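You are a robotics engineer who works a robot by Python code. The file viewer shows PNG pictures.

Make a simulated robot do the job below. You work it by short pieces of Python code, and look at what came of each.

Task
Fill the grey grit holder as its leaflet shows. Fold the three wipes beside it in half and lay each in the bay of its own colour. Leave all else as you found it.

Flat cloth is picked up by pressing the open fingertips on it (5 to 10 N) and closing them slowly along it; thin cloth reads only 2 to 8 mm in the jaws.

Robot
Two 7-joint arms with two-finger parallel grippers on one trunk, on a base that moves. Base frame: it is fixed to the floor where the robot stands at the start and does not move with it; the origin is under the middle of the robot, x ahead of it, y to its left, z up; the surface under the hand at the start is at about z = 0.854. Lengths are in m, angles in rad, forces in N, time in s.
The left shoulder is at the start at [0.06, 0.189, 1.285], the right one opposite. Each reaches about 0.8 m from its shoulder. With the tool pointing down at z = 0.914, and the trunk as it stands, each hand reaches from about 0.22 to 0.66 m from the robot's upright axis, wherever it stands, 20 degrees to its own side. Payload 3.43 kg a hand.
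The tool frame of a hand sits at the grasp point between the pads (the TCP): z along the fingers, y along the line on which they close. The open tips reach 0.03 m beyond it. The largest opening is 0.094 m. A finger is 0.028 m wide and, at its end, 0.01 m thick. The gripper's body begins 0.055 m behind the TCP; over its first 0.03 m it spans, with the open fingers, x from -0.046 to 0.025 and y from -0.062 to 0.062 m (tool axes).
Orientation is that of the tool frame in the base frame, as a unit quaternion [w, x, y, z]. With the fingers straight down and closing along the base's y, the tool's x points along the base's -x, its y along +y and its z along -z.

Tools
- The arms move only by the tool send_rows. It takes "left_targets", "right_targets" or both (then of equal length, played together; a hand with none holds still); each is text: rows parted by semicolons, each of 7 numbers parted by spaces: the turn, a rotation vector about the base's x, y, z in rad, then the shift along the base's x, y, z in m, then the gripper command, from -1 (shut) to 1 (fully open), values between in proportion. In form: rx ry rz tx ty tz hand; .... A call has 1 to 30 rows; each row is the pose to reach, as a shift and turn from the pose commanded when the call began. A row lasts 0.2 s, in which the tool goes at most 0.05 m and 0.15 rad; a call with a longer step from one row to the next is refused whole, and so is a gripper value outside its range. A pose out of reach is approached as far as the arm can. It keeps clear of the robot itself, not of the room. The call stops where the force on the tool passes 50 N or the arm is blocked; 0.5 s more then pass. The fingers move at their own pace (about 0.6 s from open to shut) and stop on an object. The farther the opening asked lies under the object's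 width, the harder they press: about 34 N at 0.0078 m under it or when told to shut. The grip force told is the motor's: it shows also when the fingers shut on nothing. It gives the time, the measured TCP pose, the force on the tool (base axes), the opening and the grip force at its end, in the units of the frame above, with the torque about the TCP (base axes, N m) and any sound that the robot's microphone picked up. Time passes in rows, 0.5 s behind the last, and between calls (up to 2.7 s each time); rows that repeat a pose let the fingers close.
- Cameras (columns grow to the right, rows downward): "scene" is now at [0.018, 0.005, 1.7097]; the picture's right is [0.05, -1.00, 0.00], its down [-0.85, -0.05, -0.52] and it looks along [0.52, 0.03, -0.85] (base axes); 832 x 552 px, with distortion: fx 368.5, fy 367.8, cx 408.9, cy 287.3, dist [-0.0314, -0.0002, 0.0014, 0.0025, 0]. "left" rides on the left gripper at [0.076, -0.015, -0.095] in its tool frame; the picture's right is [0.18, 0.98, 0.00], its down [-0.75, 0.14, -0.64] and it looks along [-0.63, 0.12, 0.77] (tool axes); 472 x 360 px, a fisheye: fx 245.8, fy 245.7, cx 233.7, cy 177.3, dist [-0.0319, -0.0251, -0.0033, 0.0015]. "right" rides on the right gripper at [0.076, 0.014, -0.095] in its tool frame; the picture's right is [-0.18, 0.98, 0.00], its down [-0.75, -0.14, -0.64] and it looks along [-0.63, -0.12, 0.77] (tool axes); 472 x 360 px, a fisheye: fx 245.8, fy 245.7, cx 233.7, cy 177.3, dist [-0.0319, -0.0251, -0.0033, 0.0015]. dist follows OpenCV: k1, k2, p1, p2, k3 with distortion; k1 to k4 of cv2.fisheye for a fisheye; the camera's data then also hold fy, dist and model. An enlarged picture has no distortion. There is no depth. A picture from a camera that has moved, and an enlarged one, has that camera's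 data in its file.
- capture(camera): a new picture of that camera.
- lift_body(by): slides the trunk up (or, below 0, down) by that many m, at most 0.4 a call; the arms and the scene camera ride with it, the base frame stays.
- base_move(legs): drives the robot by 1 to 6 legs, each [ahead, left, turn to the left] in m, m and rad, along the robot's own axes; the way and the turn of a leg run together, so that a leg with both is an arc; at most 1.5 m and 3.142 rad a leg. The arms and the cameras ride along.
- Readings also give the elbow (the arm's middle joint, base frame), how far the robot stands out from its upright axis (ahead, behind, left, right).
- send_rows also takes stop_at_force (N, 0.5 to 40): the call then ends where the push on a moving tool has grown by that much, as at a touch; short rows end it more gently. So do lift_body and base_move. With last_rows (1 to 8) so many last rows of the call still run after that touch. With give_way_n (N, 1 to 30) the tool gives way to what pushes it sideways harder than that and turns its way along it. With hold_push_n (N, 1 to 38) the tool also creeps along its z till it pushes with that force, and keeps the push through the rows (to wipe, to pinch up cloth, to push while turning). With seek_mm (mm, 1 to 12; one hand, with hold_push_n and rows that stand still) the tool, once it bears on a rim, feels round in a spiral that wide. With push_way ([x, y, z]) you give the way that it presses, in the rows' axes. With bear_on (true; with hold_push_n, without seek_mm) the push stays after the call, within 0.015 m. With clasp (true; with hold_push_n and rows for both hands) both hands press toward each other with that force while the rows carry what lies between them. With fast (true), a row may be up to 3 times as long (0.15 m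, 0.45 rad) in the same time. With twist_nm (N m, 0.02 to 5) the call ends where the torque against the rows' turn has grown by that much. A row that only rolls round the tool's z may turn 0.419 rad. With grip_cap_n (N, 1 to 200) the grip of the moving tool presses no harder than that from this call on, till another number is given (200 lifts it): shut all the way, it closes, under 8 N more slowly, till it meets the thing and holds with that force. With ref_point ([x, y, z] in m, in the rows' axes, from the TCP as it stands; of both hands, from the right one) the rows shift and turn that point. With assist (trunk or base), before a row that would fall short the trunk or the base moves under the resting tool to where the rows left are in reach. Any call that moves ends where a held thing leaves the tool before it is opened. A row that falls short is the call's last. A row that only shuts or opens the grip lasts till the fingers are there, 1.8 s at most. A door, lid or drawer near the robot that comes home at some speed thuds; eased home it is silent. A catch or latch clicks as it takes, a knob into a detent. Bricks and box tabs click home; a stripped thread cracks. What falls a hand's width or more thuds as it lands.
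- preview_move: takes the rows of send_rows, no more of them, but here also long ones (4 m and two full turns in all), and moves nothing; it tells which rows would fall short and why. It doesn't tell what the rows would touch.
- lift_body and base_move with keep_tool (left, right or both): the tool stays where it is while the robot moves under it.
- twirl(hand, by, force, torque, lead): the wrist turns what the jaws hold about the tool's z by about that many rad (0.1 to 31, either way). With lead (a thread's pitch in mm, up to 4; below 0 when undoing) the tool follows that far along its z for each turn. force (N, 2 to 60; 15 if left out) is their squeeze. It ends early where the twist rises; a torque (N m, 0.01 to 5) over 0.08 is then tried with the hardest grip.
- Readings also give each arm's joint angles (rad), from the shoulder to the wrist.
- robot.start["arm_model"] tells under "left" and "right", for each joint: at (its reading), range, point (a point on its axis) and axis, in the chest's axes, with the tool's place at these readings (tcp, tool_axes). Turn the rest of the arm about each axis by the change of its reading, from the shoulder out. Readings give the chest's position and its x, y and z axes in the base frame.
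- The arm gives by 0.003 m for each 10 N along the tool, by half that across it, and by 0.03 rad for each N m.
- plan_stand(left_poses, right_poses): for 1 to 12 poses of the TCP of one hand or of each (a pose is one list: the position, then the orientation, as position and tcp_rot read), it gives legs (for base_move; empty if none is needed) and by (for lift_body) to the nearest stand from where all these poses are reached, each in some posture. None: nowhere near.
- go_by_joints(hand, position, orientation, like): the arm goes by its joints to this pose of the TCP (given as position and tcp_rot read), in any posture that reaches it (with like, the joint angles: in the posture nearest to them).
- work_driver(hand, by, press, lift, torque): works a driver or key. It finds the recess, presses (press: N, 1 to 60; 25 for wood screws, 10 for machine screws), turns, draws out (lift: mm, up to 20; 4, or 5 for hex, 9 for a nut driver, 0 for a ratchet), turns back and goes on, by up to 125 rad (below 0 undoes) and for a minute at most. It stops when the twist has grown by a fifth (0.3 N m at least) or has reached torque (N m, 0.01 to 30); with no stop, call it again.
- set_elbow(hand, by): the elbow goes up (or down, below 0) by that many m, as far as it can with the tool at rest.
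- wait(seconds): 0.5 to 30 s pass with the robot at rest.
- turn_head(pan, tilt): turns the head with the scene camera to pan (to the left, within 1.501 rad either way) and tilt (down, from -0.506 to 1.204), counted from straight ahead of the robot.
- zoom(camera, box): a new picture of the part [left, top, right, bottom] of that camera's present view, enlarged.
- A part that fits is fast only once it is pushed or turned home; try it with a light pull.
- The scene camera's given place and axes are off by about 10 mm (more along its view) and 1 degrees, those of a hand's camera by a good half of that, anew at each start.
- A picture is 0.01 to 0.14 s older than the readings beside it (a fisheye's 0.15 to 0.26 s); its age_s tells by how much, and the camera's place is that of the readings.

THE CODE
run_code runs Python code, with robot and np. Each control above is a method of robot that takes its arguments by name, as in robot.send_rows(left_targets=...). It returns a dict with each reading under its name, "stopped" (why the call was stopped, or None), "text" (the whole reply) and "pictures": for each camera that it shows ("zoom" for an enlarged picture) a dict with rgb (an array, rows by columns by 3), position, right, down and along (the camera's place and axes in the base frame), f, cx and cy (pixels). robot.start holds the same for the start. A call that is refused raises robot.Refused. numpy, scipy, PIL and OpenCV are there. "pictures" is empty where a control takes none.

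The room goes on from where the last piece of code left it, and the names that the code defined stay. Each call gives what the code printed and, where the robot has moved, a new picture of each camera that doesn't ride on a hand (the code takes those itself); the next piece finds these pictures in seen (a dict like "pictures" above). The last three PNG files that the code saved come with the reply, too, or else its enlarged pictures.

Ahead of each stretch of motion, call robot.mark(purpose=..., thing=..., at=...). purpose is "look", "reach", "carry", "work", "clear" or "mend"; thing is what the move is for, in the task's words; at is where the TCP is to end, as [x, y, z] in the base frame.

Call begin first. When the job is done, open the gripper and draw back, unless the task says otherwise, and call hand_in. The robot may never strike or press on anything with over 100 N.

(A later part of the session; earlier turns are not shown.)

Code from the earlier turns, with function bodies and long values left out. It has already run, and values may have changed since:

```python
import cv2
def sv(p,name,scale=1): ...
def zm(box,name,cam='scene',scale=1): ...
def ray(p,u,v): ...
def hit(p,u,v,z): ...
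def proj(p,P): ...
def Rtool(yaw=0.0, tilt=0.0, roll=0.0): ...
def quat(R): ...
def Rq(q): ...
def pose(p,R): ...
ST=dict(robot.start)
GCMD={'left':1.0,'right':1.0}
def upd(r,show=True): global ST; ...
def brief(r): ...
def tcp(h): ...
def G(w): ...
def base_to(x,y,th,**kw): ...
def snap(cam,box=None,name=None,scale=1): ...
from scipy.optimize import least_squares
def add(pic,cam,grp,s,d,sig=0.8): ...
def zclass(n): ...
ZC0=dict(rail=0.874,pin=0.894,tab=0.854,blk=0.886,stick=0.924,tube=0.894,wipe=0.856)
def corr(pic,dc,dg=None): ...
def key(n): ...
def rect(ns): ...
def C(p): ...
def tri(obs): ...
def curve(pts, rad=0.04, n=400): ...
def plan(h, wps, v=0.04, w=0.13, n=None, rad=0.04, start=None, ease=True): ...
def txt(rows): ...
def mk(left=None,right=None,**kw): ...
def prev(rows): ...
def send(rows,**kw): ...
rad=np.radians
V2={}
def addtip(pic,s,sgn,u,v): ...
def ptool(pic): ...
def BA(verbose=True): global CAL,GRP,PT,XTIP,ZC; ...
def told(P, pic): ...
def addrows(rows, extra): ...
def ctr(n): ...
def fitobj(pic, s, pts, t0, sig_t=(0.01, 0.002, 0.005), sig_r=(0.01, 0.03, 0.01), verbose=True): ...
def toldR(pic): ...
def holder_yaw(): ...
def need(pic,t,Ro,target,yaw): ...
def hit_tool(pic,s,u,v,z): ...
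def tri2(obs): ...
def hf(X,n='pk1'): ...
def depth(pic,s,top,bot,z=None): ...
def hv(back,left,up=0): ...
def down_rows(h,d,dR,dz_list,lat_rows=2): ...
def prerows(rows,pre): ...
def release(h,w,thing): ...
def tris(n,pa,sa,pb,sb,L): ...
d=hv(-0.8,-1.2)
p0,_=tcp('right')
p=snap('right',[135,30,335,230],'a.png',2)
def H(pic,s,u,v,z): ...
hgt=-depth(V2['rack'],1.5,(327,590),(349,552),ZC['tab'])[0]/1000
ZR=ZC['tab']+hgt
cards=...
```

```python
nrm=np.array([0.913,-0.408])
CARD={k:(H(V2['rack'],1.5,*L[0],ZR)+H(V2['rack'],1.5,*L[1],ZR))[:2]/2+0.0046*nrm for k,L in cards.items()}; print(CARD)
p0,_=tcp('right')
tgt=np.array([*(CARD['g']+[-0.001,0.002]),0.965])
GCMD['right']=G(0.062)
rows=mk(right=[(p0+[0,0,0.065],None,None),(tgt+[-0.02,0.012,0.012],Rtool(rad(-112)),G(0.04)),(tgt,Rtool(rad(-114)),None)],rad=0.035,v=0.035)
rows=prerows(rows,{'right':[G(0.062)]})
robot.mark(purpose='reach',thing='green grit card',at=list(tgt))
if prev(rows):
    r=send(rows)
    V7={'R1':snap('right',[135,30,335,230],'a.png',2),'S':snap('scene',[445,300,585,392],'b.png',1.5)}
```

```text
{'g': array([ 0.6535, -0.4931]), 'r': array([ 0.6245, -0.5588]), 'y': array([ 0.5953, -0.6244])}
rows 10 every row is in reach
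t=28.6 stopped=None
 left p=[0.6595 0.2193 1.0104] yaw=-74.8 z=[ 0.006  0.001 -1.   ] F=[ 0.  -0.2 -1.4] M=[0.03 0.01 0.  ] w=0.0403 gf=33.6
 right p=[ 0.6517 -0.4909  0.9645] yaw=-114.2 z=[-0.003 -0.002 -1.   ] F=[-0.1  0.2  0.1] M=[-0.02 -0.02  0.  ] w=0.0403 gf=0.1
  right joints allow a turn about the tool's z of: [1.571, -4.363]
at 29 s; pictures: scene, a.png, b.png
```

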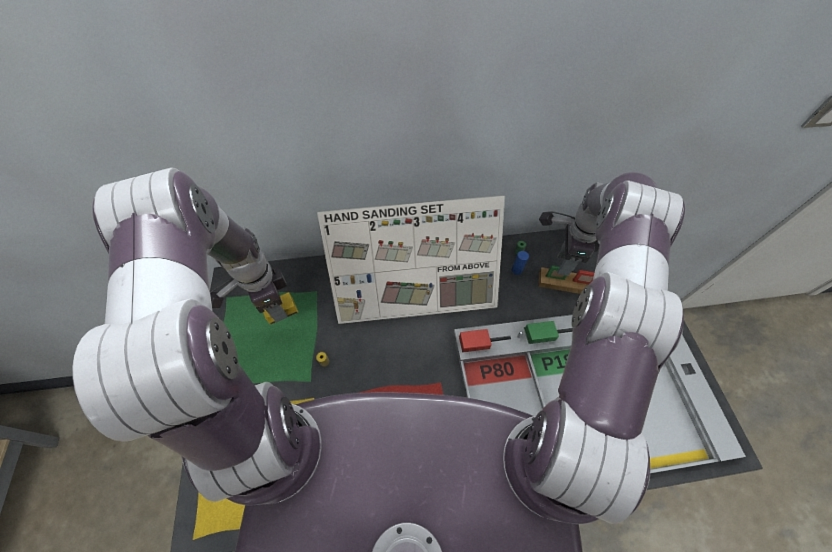

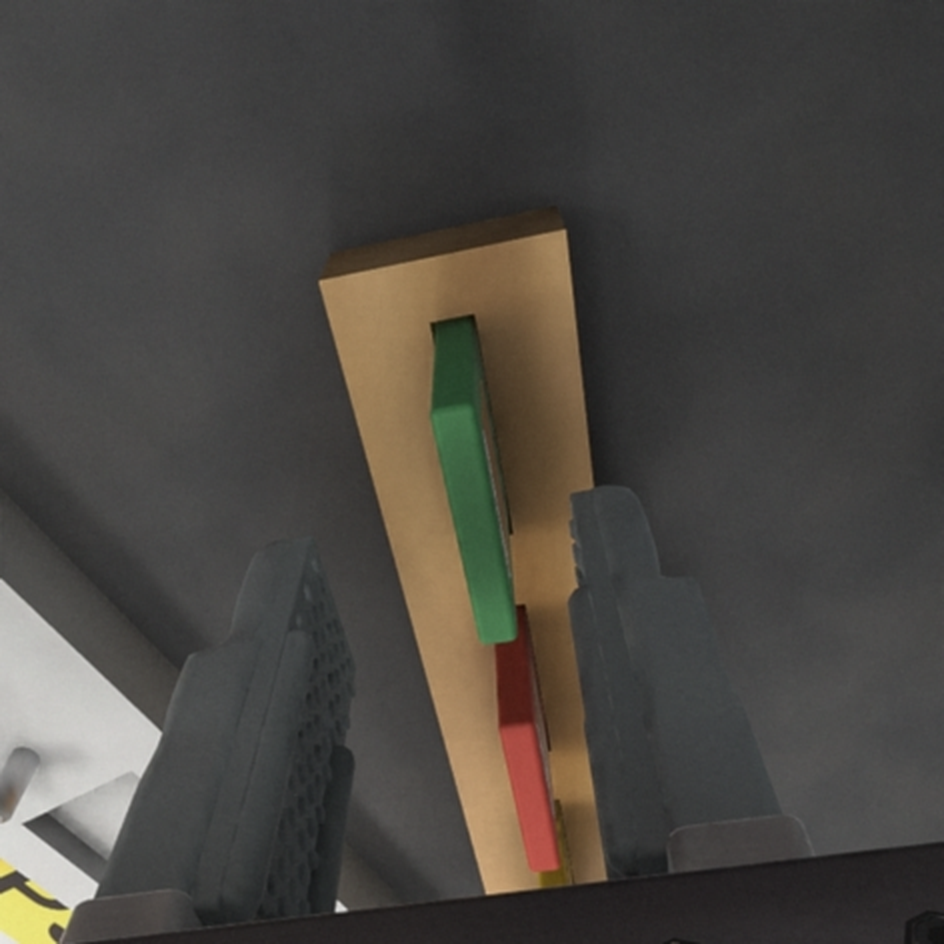

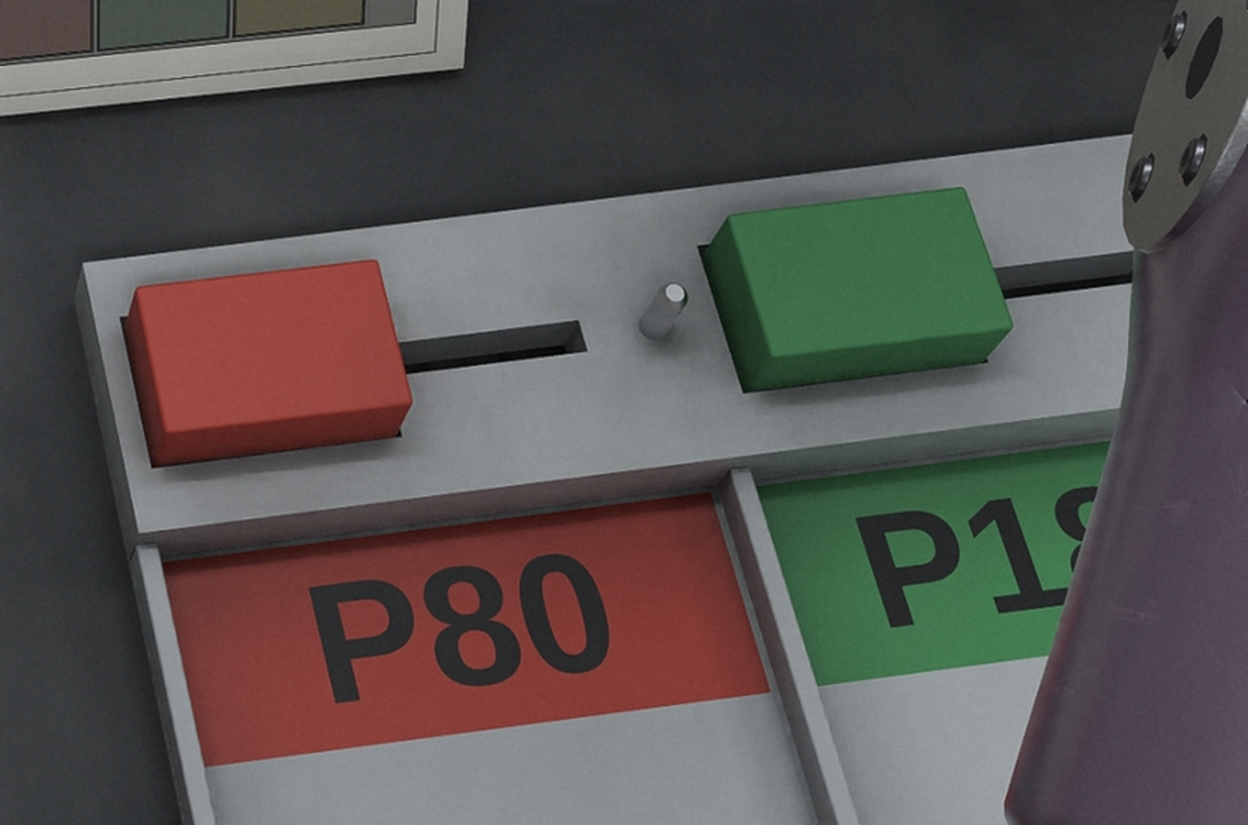

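```python
_z=zclass
def zclass(n):
    if n.startswith('k_'): return 'rack'
    if n.startswith('c_'): return 'card'
    return _z(n)
ZC0.update(rack=0.874,card=0.919)
add(V7['R1'],'right','R7',2,dict(k_fl=(319,281),k_bl=(567,230),k_gfl=(430,323),k_gbl=(474,314),c_gfl=(430,412),c_gbl=(471,403),c_gbr=(517,639),c_gfr=(480,644),c_rfl=(498,728),c_rbl=(533,723),c_rbr=(558,869),c_rfr=(530,872),pk3_bl=(135,772),pk3_fl=(21,823)) if False else dict(k_fl=(319,281),k_bl=(567,230),k_gfl=(430,323),k_gbl=(474,314),c_gfl=(430,412),c_gbl=(471,403),c_gbr=(517,639),c_gfr=(480,644),c_rfl=(498,728),c_rbl=(533,723),c_rbr=(558,869),c_rfr=(530,872),pk3_bl=(135,772),pk3_fl=(21,823)),0.7)
add(V2['rack'],'scene','S2',1.5,dict(k_fl=(349,552),k_bl=(352,407),k_fr=(1154,686),k_gfl=(393,499),k_gbl=(393,473),c_gfl=(447,411),c_gfr=(633,441),c_gbl=(450,389),c_gbr=(632,416),c_rfl=(717,455),c_rfr=(905,485),c_rbl=(719,432),c_rbr=(903,461),c_yfl=(989,501),c_yfr=(1181,530),c_ybl=(990,477),c_ybr=(1178,505),gtube=(167,187)),0.8)
BA()
CC={k:rect(['c_'+k+s for s in('fl','bl','br','fr')]) for k in 'gry'}
P=told([*CC['g'],ZC['card']],V7['R1']); p_,R_=ptool(V7['R1']); print(P,R_.T@(P-p_)*1000)
```

```text
S0 rms 0.68 [('y_c0', [0.6, -2.7])]
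R0 rms 1.10 [('pk3_bl', [3.2, 0.9])]
tip right [0.4 2. ]
tip right [-0.5  0.6]
tip right [-0.6 -0.9]
tip right [-0.6 -1.3]
tip left [0.1 1. ]
tip left [0.2 0.1]
tip left [ 0.1 -0.3]
scene [  3.5444  -2.411  -15.9808 -18.0433  -2.057   11.3523]
left [ 0.8048  0.3284  1.3691  6.7767 -5.877   5.1065]
right [  0.7666   0.9857 -11.4543  -3.9225   0.3839   1.5886]
L0 [-0.6579 -0.2471 -0.5795 -0.3395  0.7097 -0.6255]
L1 [-3.1959 -0.7417  0.0061  0.2322  4.3935 -1.3831]
L2 [-2.3688 -0.6531 -1.8994 -1.0432  0.8555 -1.5197]
R0 [ 2.4354  1.6071  0.5556  0.6532 -2.8843  0.1076]
R1 [-1.3212  1.8922  0.9822 -2.781  -3.8098 -0.4486]
R2 [ 2.4636  2.1728 -0.0735 -0.6631 -3.9728  1.9486]
R4 [ 2.7999 -0.6138 -0.7329  1.6511 -1.2627 -0.0305]
R5 [ 1.1749 -1.8055  1.1295  0.2662 -0.7494 -1.8253]
R7 [-0.8493 -0.8978  0.7963  2.4486 -3.2483  1.5629]
S0 [-0.0273  0.2102  0.3348 -0.0126 -0.9017 -0.3331]
S1 [-0.15   -0.0324  0.1764  0.2233  0.3042 -0.1479]
S2 [ 0.0658 -0.0853  0.003   0.2923  0.4774  0.2856]
S4 [ 0.0784 -0.1502 -0.2423  0.1623  0.1126 -0.2973]
S5 [-0.0497 -0.0321 -0.1277 -0.1643  0.3098  0.277 ]
{'blk': 0.8851, 'card': 0.917, 'leafL': 0.8569, 'leafR': 0.8548, 'pin': 0.9001, 'rack': 0.8716, 'rail': 0.8764, 'stick': 0.9209, 'tab': 0.8531, 'tube': 0.8883, 'wipe': 0.8539} [0.0131 0.0016 0.0302]
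c_gfl [ 0.6549 -0.4935] e1 0.0075 @-24.1  e2 0.0495 @-113.8
c_rfl [ 0.6255 -0.5596] e1 0.0076 @-25.3  e2 0.0493 @-114.0
c_yfl [ 0.5962 -0.6252] e1 0.0080 @-26.4  e2 0.0496 @-113.1
[ 0.6552 -0.4929  0.9166] [-0.23    4.1003 47.9362]
at 29 s; pictures: none, as the robot has not moved
```

```python
YB={'right':0.0006,'left':-0.0002}
def pick(h,P,yaw,thing,w_open,via=0.02,v=0.018):
    R=Rtool(yaw); P=np.array(P)-YB[h]*R[:,1]
    rows=mk(**{h:[(P+[0,0,via],R,G(w_open)),(P,None,None)]},v=v,rad=0.01)
    rows=addrows(rows,{h:[G(w_open),-1]})
    robot.mark(purpose='reach',thing=thing,at=[float(x) for x in P]); return send(rows)
r=pick('right',P+[0,0,0.007],rad(-113.9),'green grit card',0.04,via=0.028)
p=snap('right',[135,30,335,230],'a.png',2)
if 0.004<ST['right_gripper_width']<0.009 and np.linalg.norm(ST['right_wrist_force'])<8:
    p0,_=tcp('right')
    robot.mark(purpose='carry',thing='green grit card',at=list(p0+[-0.04,0,0.09]))
    rows=mk(right=[(p0+[0,0,0.07],None,None),(p0+[-0.04,0,0.09],Rtool(rad(-105)),None)],v=0.025,rad=0.03)
    r=send(rows)
    p=snap('right',[135,30,335,230],'b.png',2)
```

```text
t=30.2 stopped=None
 left p=[0.6597 0.2192 1.0103] yaw=-74.8 z=[ 0.006  0.001 -1.   ] F=[ 0.  -0.2 -1.2] M=[0.03 0.01 0.  ] w=0.0403 gf=33.7
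 right p=[ 0.6548 -0.4921  0.9237] yaw=-113.7 z=[ 0.001 -0.002 -1.   ] F=[0.  0.  0.3] M=[ 0.03 -0.02  0.01] w=0.0068 gf=34.0
  left_mean force: [0.05, -0.13, -1.38]
  right_mean force: [0.05, -0.02, 0.1]
  right joints allow a turn about the tool's z of: [1.571, -4.363]
t=31.8 stopped=None
 left p=[0.6596 0.2192 1.0104] yaw=-74.8 z=[ 0.006  0.001 -1.   ] F=[ 0.1  0.  -1.3] M=[0.   0.02 0.  ] w=0.0403 gf=33.8
 right p=[ 0.6136 -0.4917  1.0134] yaw=-105.0 z=[ 0.003  0.002 -1.   ] F=[ 0.3  0.1 -0.2] M=[0.   0.03 0.  ] w=0.0068 gf=33.6
  right joints allow a turn about the tool's z of: [1.745, -4.189]
at 32 s; pictures: scene, a.png, b.png
```

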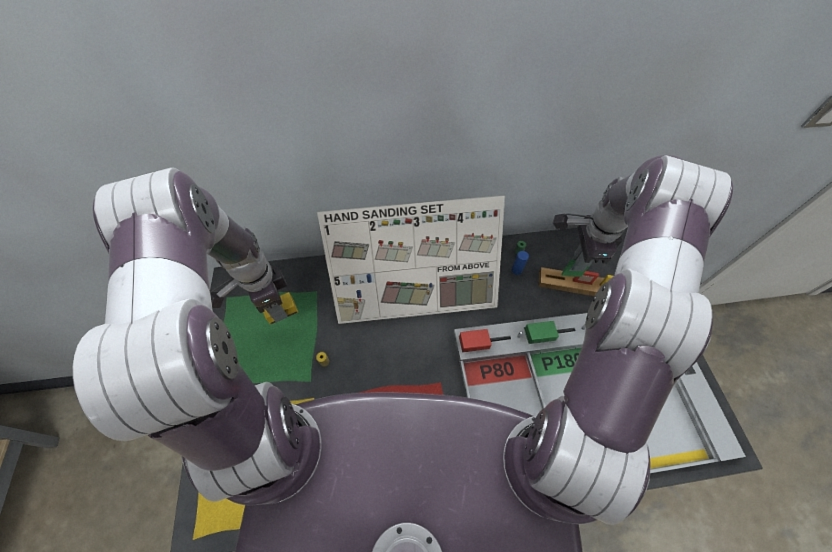

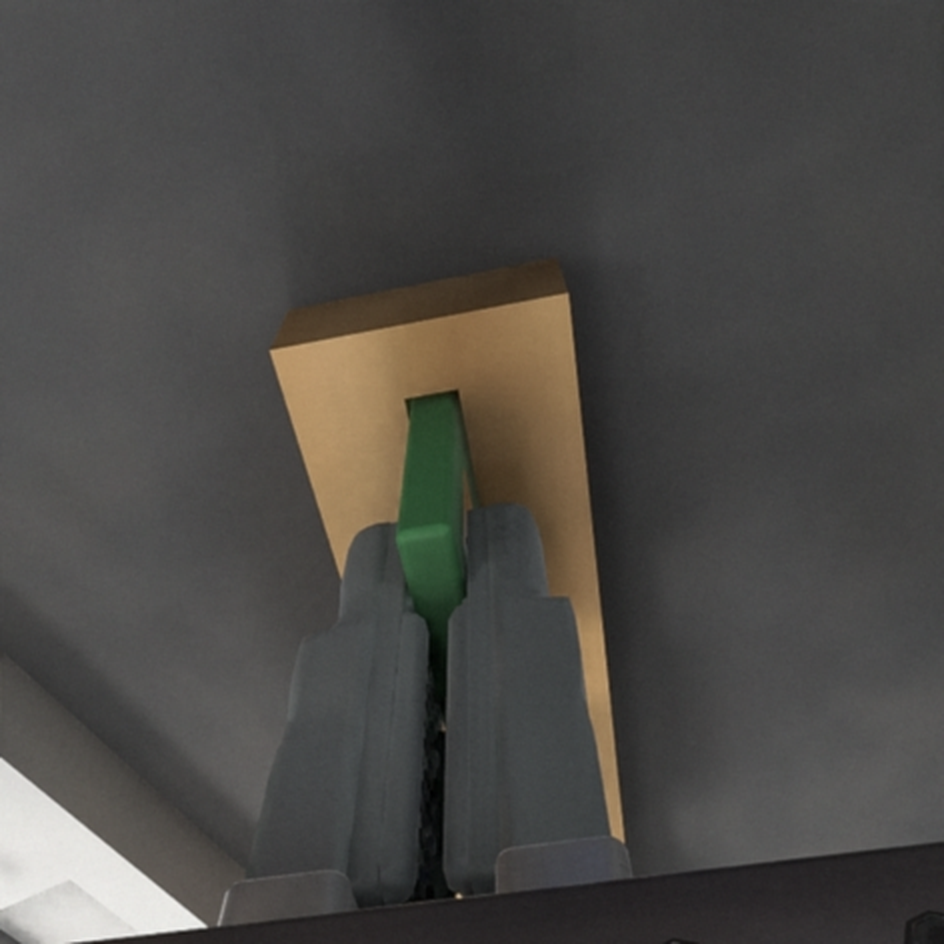

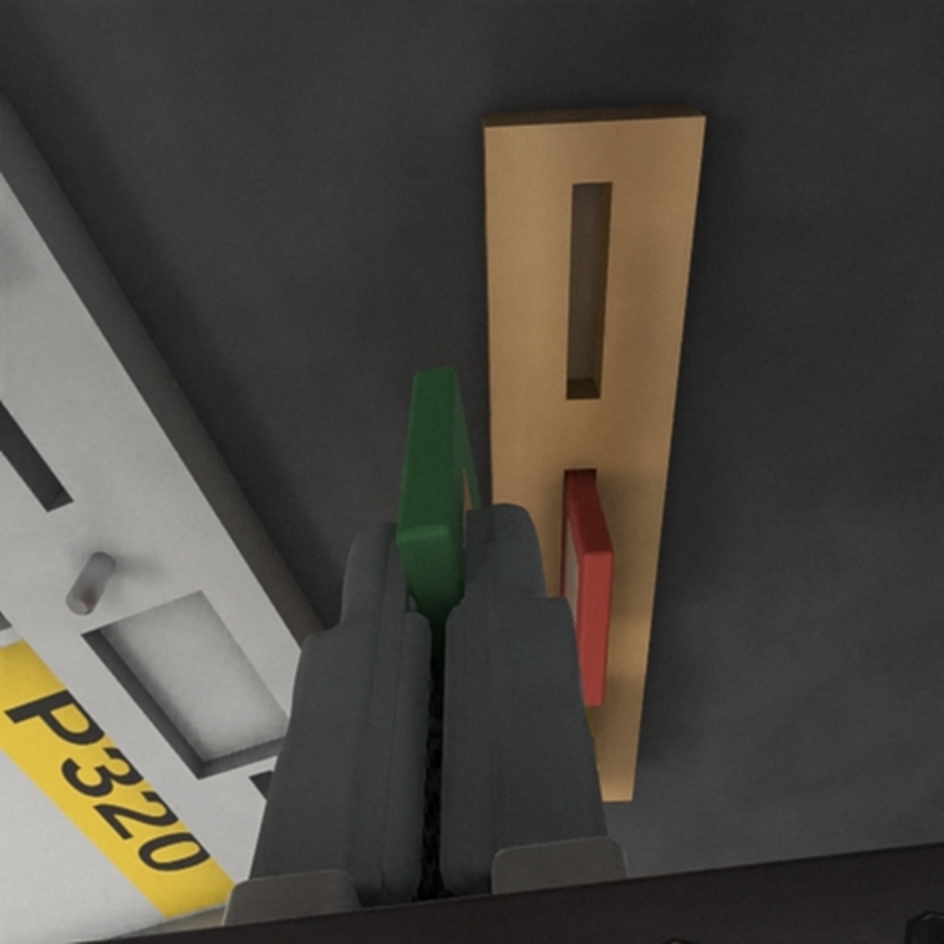

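```python
V8={'R':p}
def base_pose():
    c_=ST['chest position']; ax=np.array(ST['chest axes']); return c_[0],c_[1],np.arctan2(ax[1,0],ax[0,0]) if False else ST['robot x, y, heading'][2]
robot.mark(purpose='carry',thing='yellow sanding block',at=[0.634,-0.08,1.01])
r=base_to(0.182,-0.29,-0.256)
tgt=np.array([*(ctr('pk3')+[0.001,0.003]),0.938])
rows=mk(left=[([0.52,-0.36,1.01],Rtool(rad(-90)),None),(tgt+[0,0.0,0.045],Rtool(holder_yaw()),None),(tgt,None,None)],rad=[0.08,0.03],v=0.045)
prev(rows)
```

```text
t=34.3 stopped=None
 left p=[ 0.6294 -0.0851  1.0105] yaw=-75.0 z=[ 0.005  0.004 -1.   ] F=[ 0.  -0.5 -0.8] M=[0.06 0.   0.  ] w=0.0403 gf=34.1
 right p=[ 0.5817 -0.7965  1.013 ] yaw=-105.3 z=[ 0.004  0.005 -1.   ] F=[-0.1 -0.1 -0.3] M=[ 0.02 -0.01 -0.01] w=0.0068 gf=34.1
base [0.1799, -0.3004, -0.263] chest [0.1811, -0.2992, 1.2863]
rows 13 every row is in reach
at 34 s; pictures: scene
```

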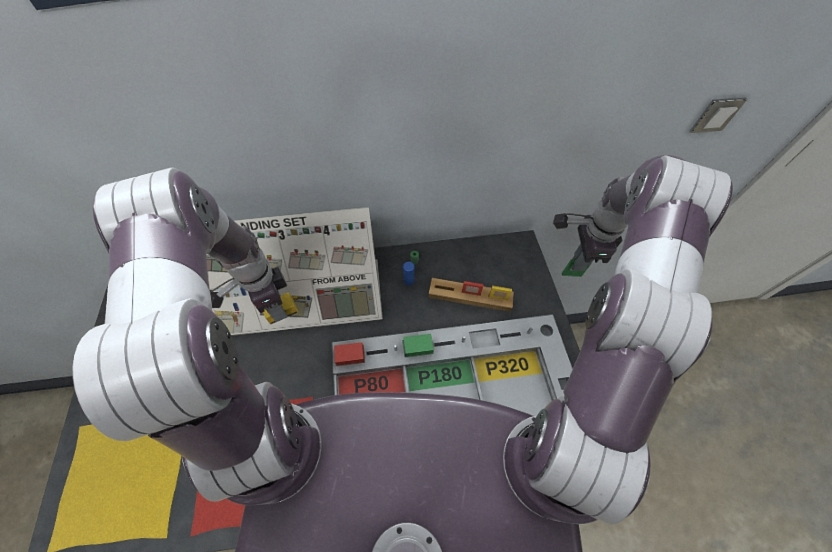

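```python
V9={'rail':snap('scene',[450,305,580,391],'c.png',1.5),'rack':snap('scene',[395,235,525,321]),'rail1':snap('scene',[325,305,475,404])}
robot.mark(purpose='carry',thing='yellow sanding block',at=list(tgt))
r=send(rows)
V10={'L1':snap('left',[135,30,335,230],'a.png',2),'S':snap('scene',[450,305,540,365],'b.png',1.5)}
```

```text
t=37.9 stopped=None
 left p=[ 0.4929 -0.5462  0.9366] yaw=-94.9 z=[-0.002 -0.004 -1.   ] F=[ 0.3 -0.2 -0.8] M=[0.02 0.03 0.  ] w=0.0403 gf=33.9
 right p=[ 0.5816 -0.796   1.0133] yaw=-105.2 z=[ 0.003  0.002 -1.   ] F=[ 0.   0.  -0.2] M=[-0.01 -0.01  0.01] w=0.0068 gf=34.4
  left joints allow a turn about the tool's z of: [2.443, -3.491]
at 38 s; pictures: scene, c.png, a.png, b.png
```

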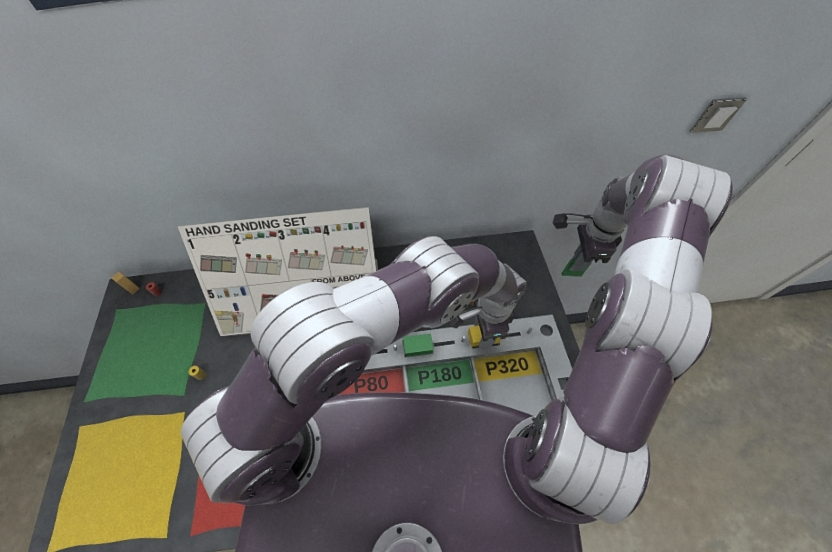

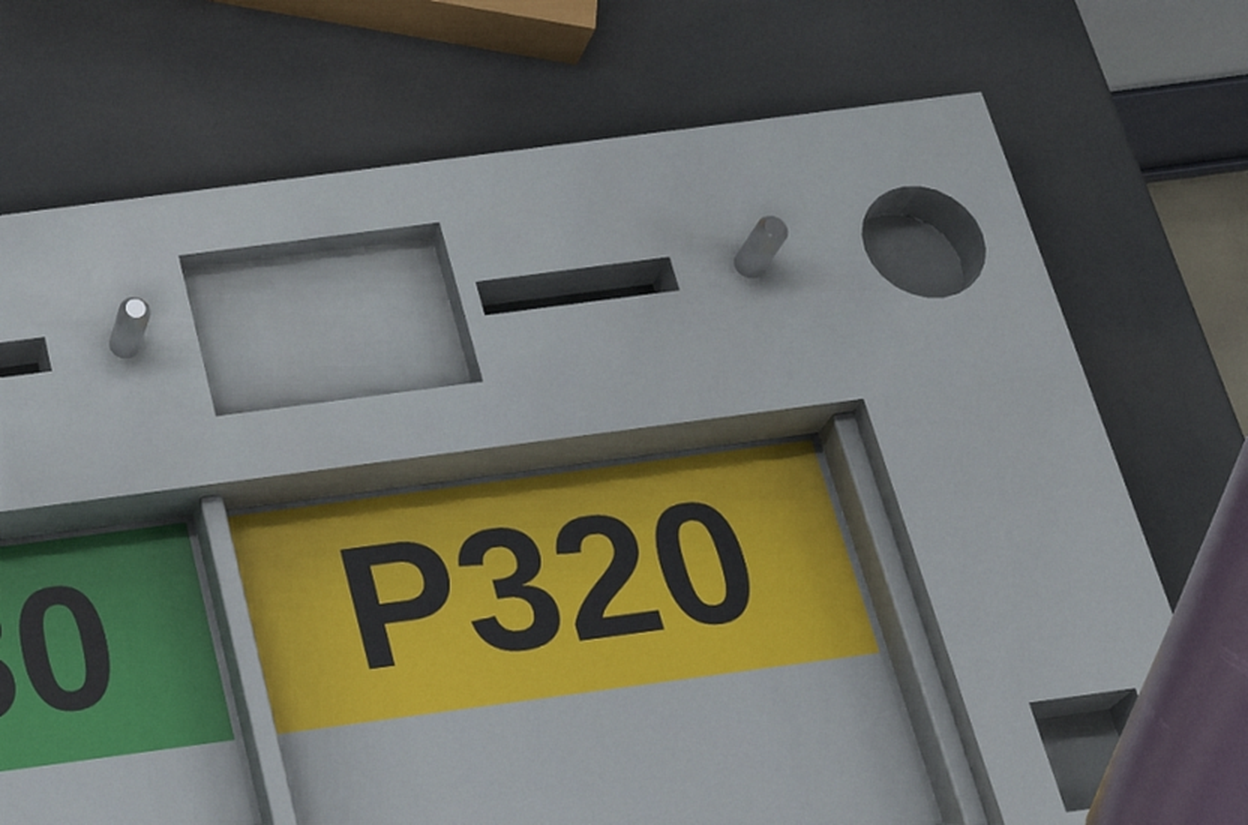

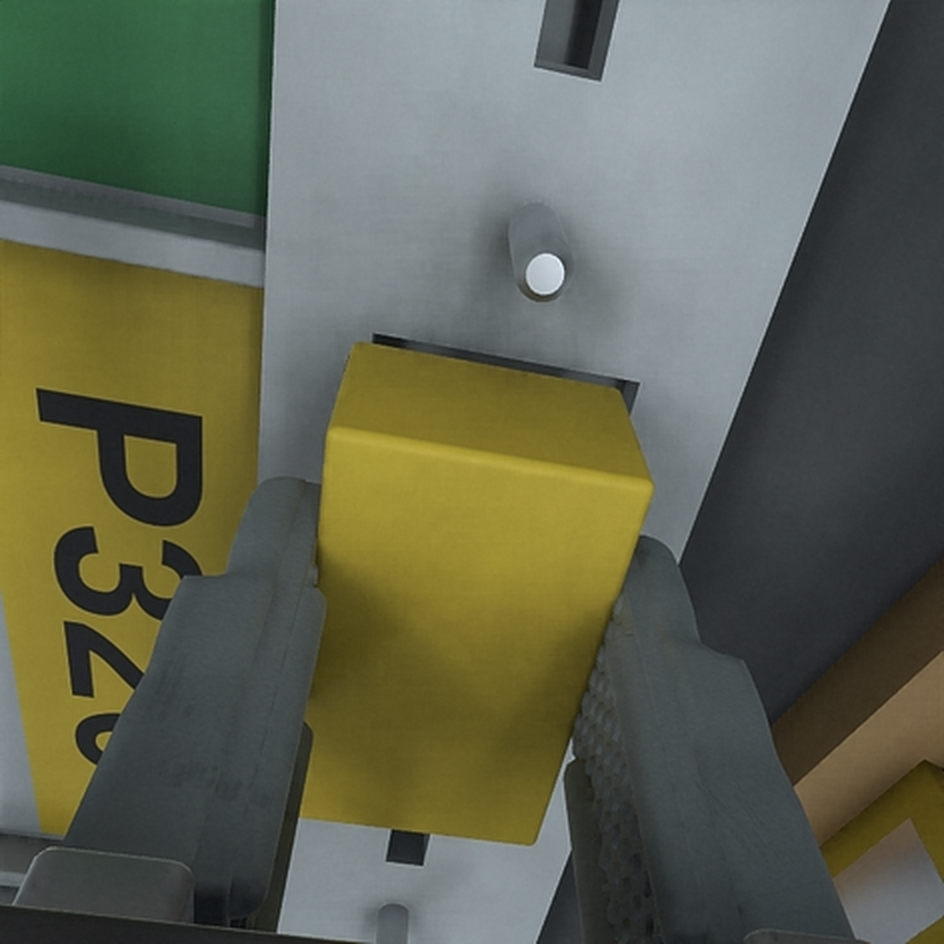

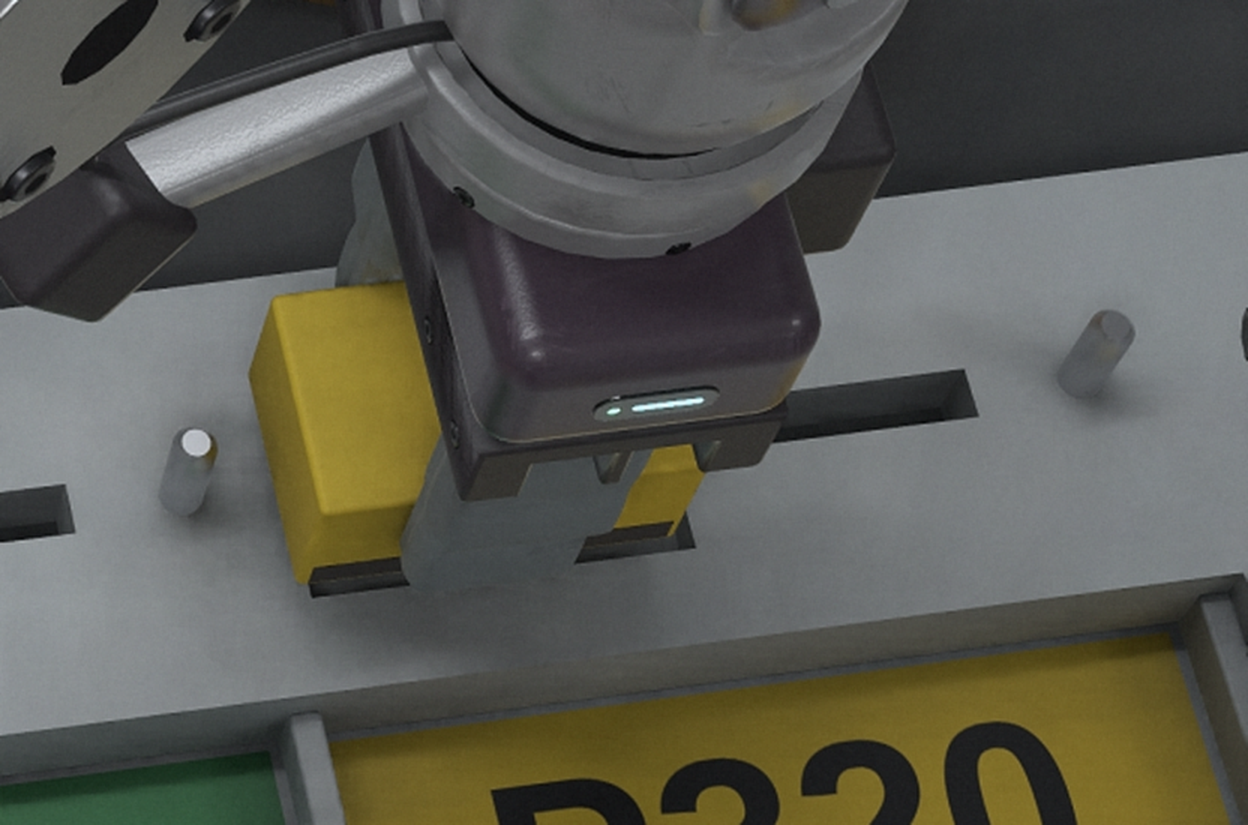

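```python
NG=[0]
def pt3(n): return np.array([*PT[key(n)],ZC[zclass(n)]])
def reg(pics,verbose=True,st=0.004,sr=0.005):
    # pics: list of (pic,scale,{name:(u,v)}) taken from one camera pose
    NG[0]+=1; g='G%d'%NG[0]
    def f(x):
        out=[]
        for pic,s,d in pics:
            q=corr(pic,CAL[pic['cam']],x); M=np.array([pt3(n) if isinstance(n,str) else n for n in d]); uv=(np.array(list(d.values()),float)+.5)/s-.5
            out.append((proj(q,M)-uv).ravel()/0.6)
        return np.concatenate(out+[x[:3]/st,x[3:]/sr])
    sol=least_squares(f,np.zeros(6),x_scale=0.001); GRP[g]=sol.x
    for pic,s,d in pics: pic['grp']=g
    if verbose: print(pics[0][0]['cam'],'reg',(sol.x*1000).round(1),'res',(sol.fun[:-6]*0.6).round(1))
add(V9['rail'],'scene','S9',1.5,dict(pk3_bl=(179,256),pk3_br=(440,222),pk3_fr=(482,381),pk3_fl=(216,416),sl3_bl=(476,281),sl3_br=(669,257),sl3_fr=(679,290),sl3_fl=(485,315),sl2_br=(45,337),sl2_fr=(51,371),pin2=(136,308),pin3=(772,227),hole=(924,241),rail_br=(981,92),in_br=(863,399),sq_bl=(1030,703),sq_br=(1136,688),sq_fl=(1067,812)))
add(V10['L1'],'left','L10',2,dict(pk3_fl=(373,333),pk3_bl=(640,382),sl2_fr=(534,66),sl2_br=(602,81),pin2=(545,273),sl3_fr=(386,862),sl3_br=(424,866)),0.6)
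add(V10['S'],'scene','S10',1.5,dict(pk3_fl=(312,598),pk3_fr=(695,547),sl2_br=(66,484),sl2_fr=(75,532),sl3_br=(964,369),sl3_fr=(978,416),pin2=(196,442),pin3=(1113,326),in_br=(1243,574)))
BA()
tris('pk3',V10['L1'],2,V10['S'],1.5,[('top fl',(326,429),(323,515)),('top bl',(655,484),(272,295)),('bot fl',(354,341),(298,586)),('bot bl',(620,388),(248,376))])
print(hit_tool(V10['L1'],2,535,846,0.0115)*1000)
for n in('pk1','pk2','pk3','sl1','sl2','sl3','sq'): rect([n+'_fl',n+'_bl',n+'_br',n+'_fr'])
for n in('pin1','pin2','pin3','hole'): print(n,hf(pt3(n)).round(1))
for n in('pk2','pk3','sl1','sl2','sl3','sq'): print(n,hf(np.array([*ctr(n),ZC['rail']])).round(1))
```

```text
S0 rms 0.68 [('y_c0', [0.6, -2.7])]
R0 rms 1.16 [('pk3_bl', [3.5, 0.8])]
tip right [0.4 1.9]
tip right [-0.5  0.6]
tip right [-0.6 -1.1]
tip right [-0.7 -1.2]
tip left [0.1 1.1]
tip left [0.3 0.3]
tip left [ 0.2 -0.3]
scene [  4.1418  -2.2395 -16.5711 -17.6815  -2.828   10.1879]
left [ 0.8269  0.3822  1.2893  7.7893 -5.9026  4.5329]
right [  0.6602   0.9658 -11.6357  -3.8858   1.1931   0.8923]
L0 [-0.7021 -0.1784 -0.4737 -0.3902  0.6628 -0.4732]
L1 [-3.3572 -0.6017  0.2285  0.5557  3.5299 -0.5455]
L10 [-2.0581  1.1382 -1.2472  2.3862  1.5752 -1.9265]
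L2 [-2.2921 -0.3482 -1.7446 -1.1544  0.2224 -0.6611]
R0 [ 2.7347  1.1684  0.5258  0.3021 -3.3736  0.3294]
R1 [-0.9192  1.5393  1.0841 -3.0645 -4.3379 -0.1358]
R2 [ 2.5551  2.0668 -0.0022 -0.7396 -3.9631  2.1876]
R4 [ 3.1521 -0.9318 -0.6486  1.6101 -1.3869  0.3032]
R5 [ 1.8143 -2.2296  1.2459  0.0989 -0.5867 -1.3816]
R7 [-0.3151 -1.114   1.1807  2.344  -4.367   1.1964]
S0 [-0.0409  0.0975  0.338  -0.1957 -0.8498 -0.378 ]
S1 [ 0.0015 -0.0322  0.1778  0.17    0.2374 -0.1694]
S10 [-0.0637 -0.0144 -0.2107  0.0739  0.2942  0.1302]
S2 [ 0.0347 -0.1064 -0.0259  0.2294  0.2212  0.3031]
S4 [ 0.1258 -0.1603 -0.2309  0.1139 -0.046  -0.2613]
S5 [-0.0191 -0.033  -0.1186 -0.2205  0.1447  0.317 ]
S9 [-0.0999  0.1385  0.2152  0.3171  0.248  -0.124 ]
{'blk': 0.8852, 'card': 0.9175, 'leafL': 0.857, 'leafR': 0.855, 'pin': 0.9, 'rack': 0.872, 'rail': 0.8765, 'stick': 0.921, 'tab': 0.8532, 'tube': 0.8884, 'wipe': 0.8539} [0.0131 0.0017 0.0302]
top fl back,left,up [-24.8  39.5  48.6] miss 1.10 tool [ 32.8 -22.1  10.1]
top bl back,left,up [13.7 41.3 54.1] miss 0.62 tool [34.7 16.4  4.5]
bot fl back,left,up [-24.7  38.9  14.3] miss 1.08 tool [ 32.3 -21.8  44.3]
bot bl back,left,up [15.1 39.6 15.9] miss 1.16 tool [33.1 17.9 42.6]
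[-35.8728  19.44    11.5   ]
pk1_fl [ 0.5209 -0.2211] e1 0.0446 @-4.8  e2 0.0697 @-94.9
pk2_fl [ 0.5069 -0.3865] e1 0.0447 @-4.6  e2 0.0696 @-94.9
pk3_fl [ 0.4928 -0.5517] e1 0.0447 @-5.1  e2 0.0695 @-94.8
sl1_fl [ 0.5154 -0.2869] e1 0.0092 @-6.0  e2 0.0519 @-94.9
sl2_fl [ 0.5014 -0.4524] e1 0.0092 @-6.2  e2 0.0515 @-95.0
sl3_fl [ 0.4873 -0.6174] e1 0.0094 @-5.4  e2 0.0516 @-95.0
sq_fl [ 0.345  -0.6989] e1 0.0266 @-4.7  e2 0.0266 @-94.5
pin1 [   0.1 -112.1   23.5]
pin2 [   0.1 -277.9   23.5]
pin3 [   0.  -443.2   23.5]
hole [  -0.1 -490.7    0. ]
pk2 [   0.1 -165.9    0. ]
pk3 [   0.  -331.8    0. ]
sl1 [  0. -66.   0.]
sl2 [   0.1 -232.1    0. ]
sl3 [   0.1 -397.7    0. ]
sq [-134.8 -491.     0. ]
at 38 s; pictures: none, as the robot has not moved
```

```python
def world(pic,Pt):
    # tool-frame point -> model world, through the registration of this picture
    a_=corr(pic,CAL[pic['cam']],GRP[pic['grp']]); b_=corr(pic,CAL[pic['cam']]); p_,R_=ptool(pic)
    A=np.stack([a_['right'],a_['down'],a_['along']],1); B=np.stack([b_['right'],b_['down'],b_['along']],1)
    return a_['position']+A@B.T@(p_+R_@np.array(Pt)-b_['position'])
for zt in(0.0105,0.0125):
  for nm,(u,v),dz in[('top fl',(326,429),0),('top bl',(655,484),0),('top br',(535,846),0),('bot fl',(354,341),0.033),('bot bl',(620,388),0.033)]:
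    T=hit_tool(V10['L1'],2,u,v,zt+dz); print(zt,nm,(T*1000).round(1),hf(world(V10['L1'],T),'pk3').round(1))
for up in(0.012,0.014,0.016):
    print(up,[hf(H(V10['S'],1.5,u,v,ZC['rail']+up),'pk3').round(1) for u,v in[(298,586),(248,376),(673,540)]])
```

```text
0.0105 top fl [ 31.5 -21.7  10.5] [-24.5  38.2  48.2]
0.0105 top bl [31.8 18.8 10.5] [16.1 38.4 48.1]
0.0105 top br [-34.8  19.1  10.5] [ 16.2 -28.2  48.2]
0.0105 bot fl [ 31.4 -21.5  43.5] [-24.4  38.1  15.2]
0.0105 bot bl [31.8 18.8 43.5] [15.9 38.3 15.1]
0.0125 top fl [ 30.6 -21.9  12.5] [-24.6  37.3  46.2]
0.0125 top bl [30.9 19.4 12.5] [16.6 37.5 46.1]
0.0125 top br [-36.9  19.7  12.5] [ 16.8 -30.4  46.2]
0.0125 bot fl [ 30.8 -21.6  45.5] [-24.5  37.4  13.2]
0.0125 bot bl [31.1 19.2 45.5] [16.4 37.6 13.1]
0.012 [array([-24.2,  39.5,  12. ]), array([15.9, 39.8, 12. ]), array([-24.7, -27.6,  12. ])]
0.014 [array([-24.9,  39.9,  14. ]), array([15.1, 40.2, 14. ]), array([-25.4, -27. ,  14. ])]
0.016 [array([-25.6,  40.3,  16. ]), array([14.3, 40.6, 16. ]), array([-26.1, -26.4,  16. ])]
at 38 s; pictures: none, as the robot has not moved
```

```python
V11={'L1':snap('left',[135,30,335,230]),'L2':snap('left',[190,70,300,150],'a.png',2),'S':snap('scene',[450,305,540,365]),'S2':snap('scene',[460,315,510,355],'b.png',1.5)}
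def shift(a_,b_,box=None):
    A=cv2.cvtColor(np.asarray(a_['rgb']),cv2.COLOR_RGB2GRAY).astype(np.float32); B=cv2.cvtColor(np.asarray(b_['rgb']),cv2.COLOR_RGB2GRAY).astype(np.float32)
    if box: A=A[box[1]:box[3],box[0]:box[2]]; B=B[box[1]:box[3],box[0]:box[2]]
    return cv2.phaseCorrelate(A,B,cv2.createHanningWindow(A.shape[::-1],cv2.CV_32F))
print(shift(V10['L1'],V11['L1'],[100,0,400,160]),shift(V10['S'],V11['S'],[150,150,300,380]),shift(V10['S'],V11['S'],[560,150,830,450]))
print(V10['L1']['position'],V11['L1']['position'],V10['S']['position'],V11['S']['position'])
```

```text
((0.00302044418145897, -0.021660809741277376), 0.9759562243620554) ((0.032546191371849886, -0.0755222159942548), 0.8014744101630317) ((0.035353866529817424, 0.02906531138671653), 0.8819573347303602)
[ 0.4857 -0.4675  1.0317] [ 0.4857 -0.4675  1.0317] [ 0.1979 -0.3008  1.7116] [ 0.1979 -0.3008  1.7116]
at 38 s; pictures: a.png, b.png
```

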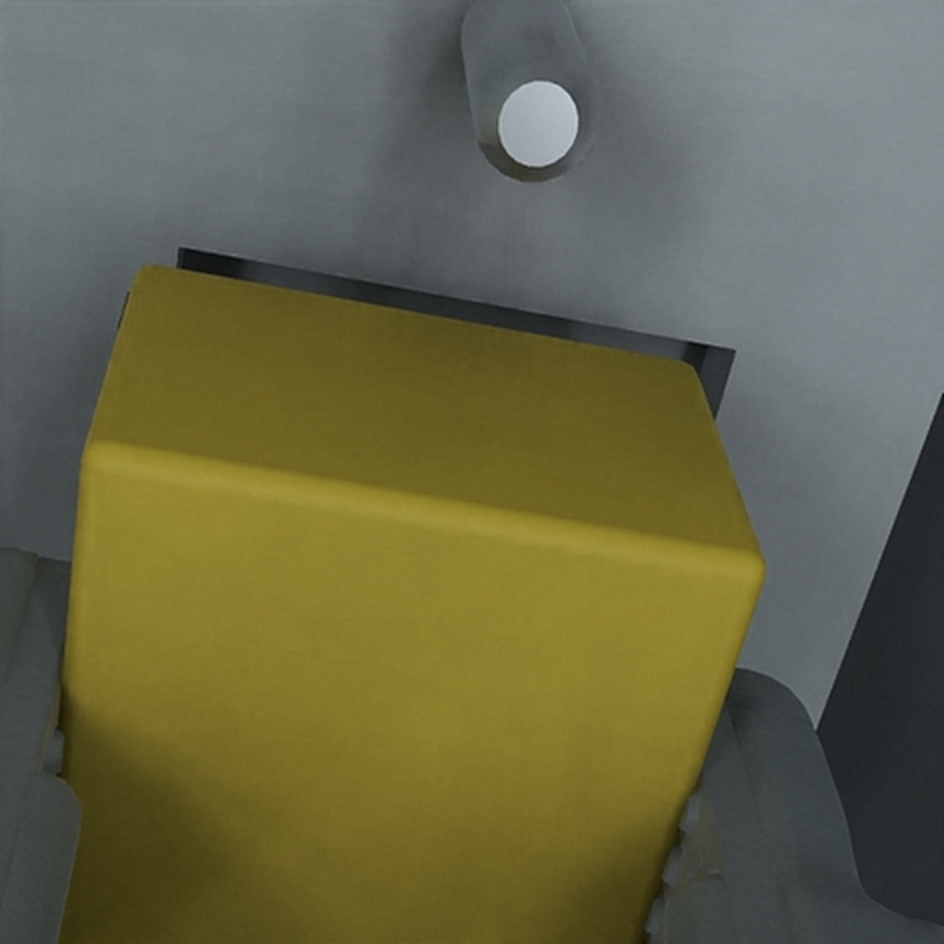

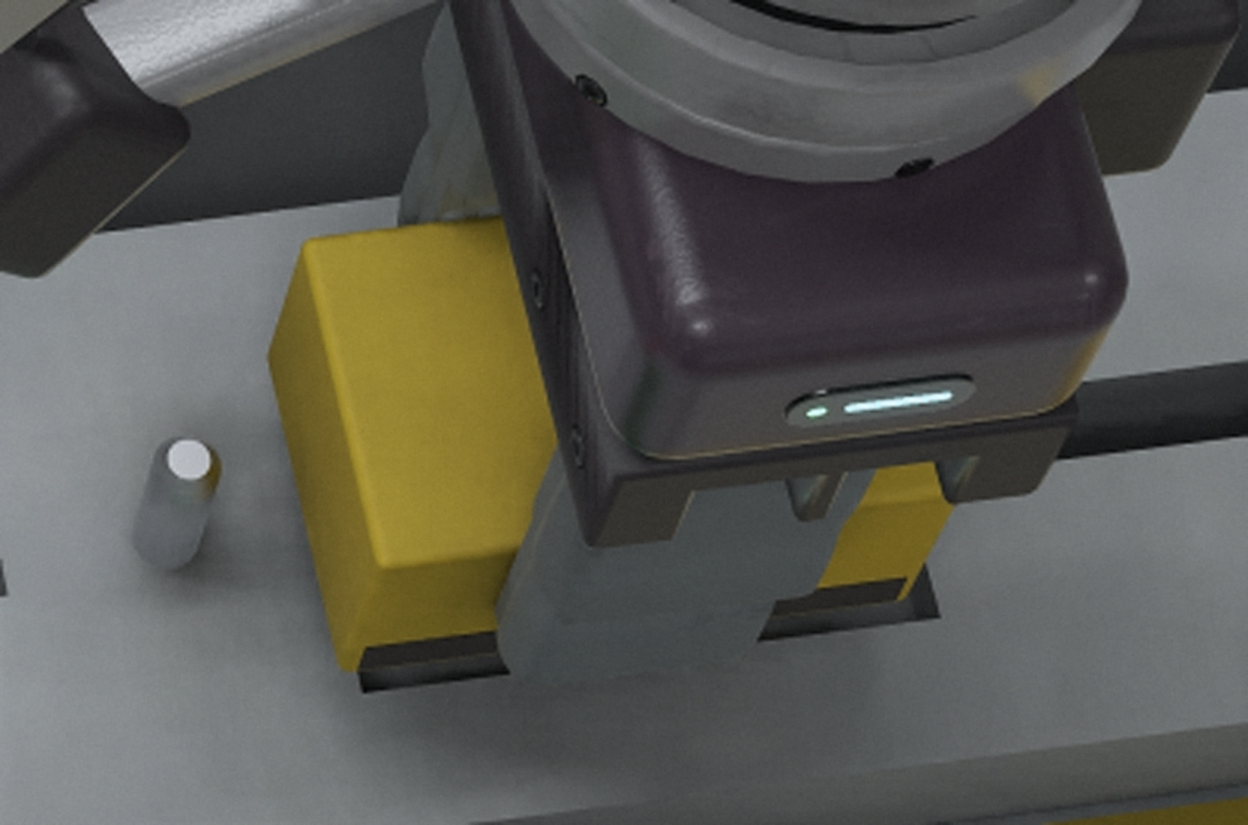

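```python
r=upd(robot.wait(seconds=0.5))
V12={'L1':snap('left',[135,30,335,230]),'L2':snap('left',[190,70,300,150],'a.png',2),'S':snap('scene',[450,305,540,365]),'S2':snap('scene',[460,315,510,355],'b.png',1.5)}
print(shift(V10['L1'],V12['L1'],[100,0,400,160]),shift(V10['S'],V12['S'],[150,150,300,380]),shift(V10['S'],V12['S'],[560,150,830,450]))
print(V12['L1']['position'],V12['S']['position'],V12['L1']['age_s'],V12['S']['age_s'])
```

```text
t=38.4 stopped=None
 left p=[ 0.4928 -0.5463  0.9366] yaw=-94.9 z=[-0.    -0.003 -1.   ] F=[ 0.2  0.  -0.9] M=[-0.01  0.02  0.  ] w=0.0403 gf=33.8
 right p=[ 0.5816 -0.7961  1.0133] yaw=-105.2 z=[ 0.003  0.002 -1.   ] F=[ 0.  -0.1 -0.1] M=[0.01 0.   0.  ] w=0.0068 gf=33.8
  left_mean force: [0.28, 0.04, -0.77]
  right_mean force: [-0.04, 0.02, -0.2]
((-1.1967570908093421, 7.964846520496806), 0.8497553151448568) ((0.44229438773990637, -0.10731083728265389), 0.8002915583716499) ((0.02123865992345486, 0.05465055532394558), 0.8692111069479106)
[ 0.4857 -0.4677  1.0317] [ 0.1978 -0.3009  1.7116] 0.169 0.048
at 38 s; pictures: scene, a.png, b.png
```

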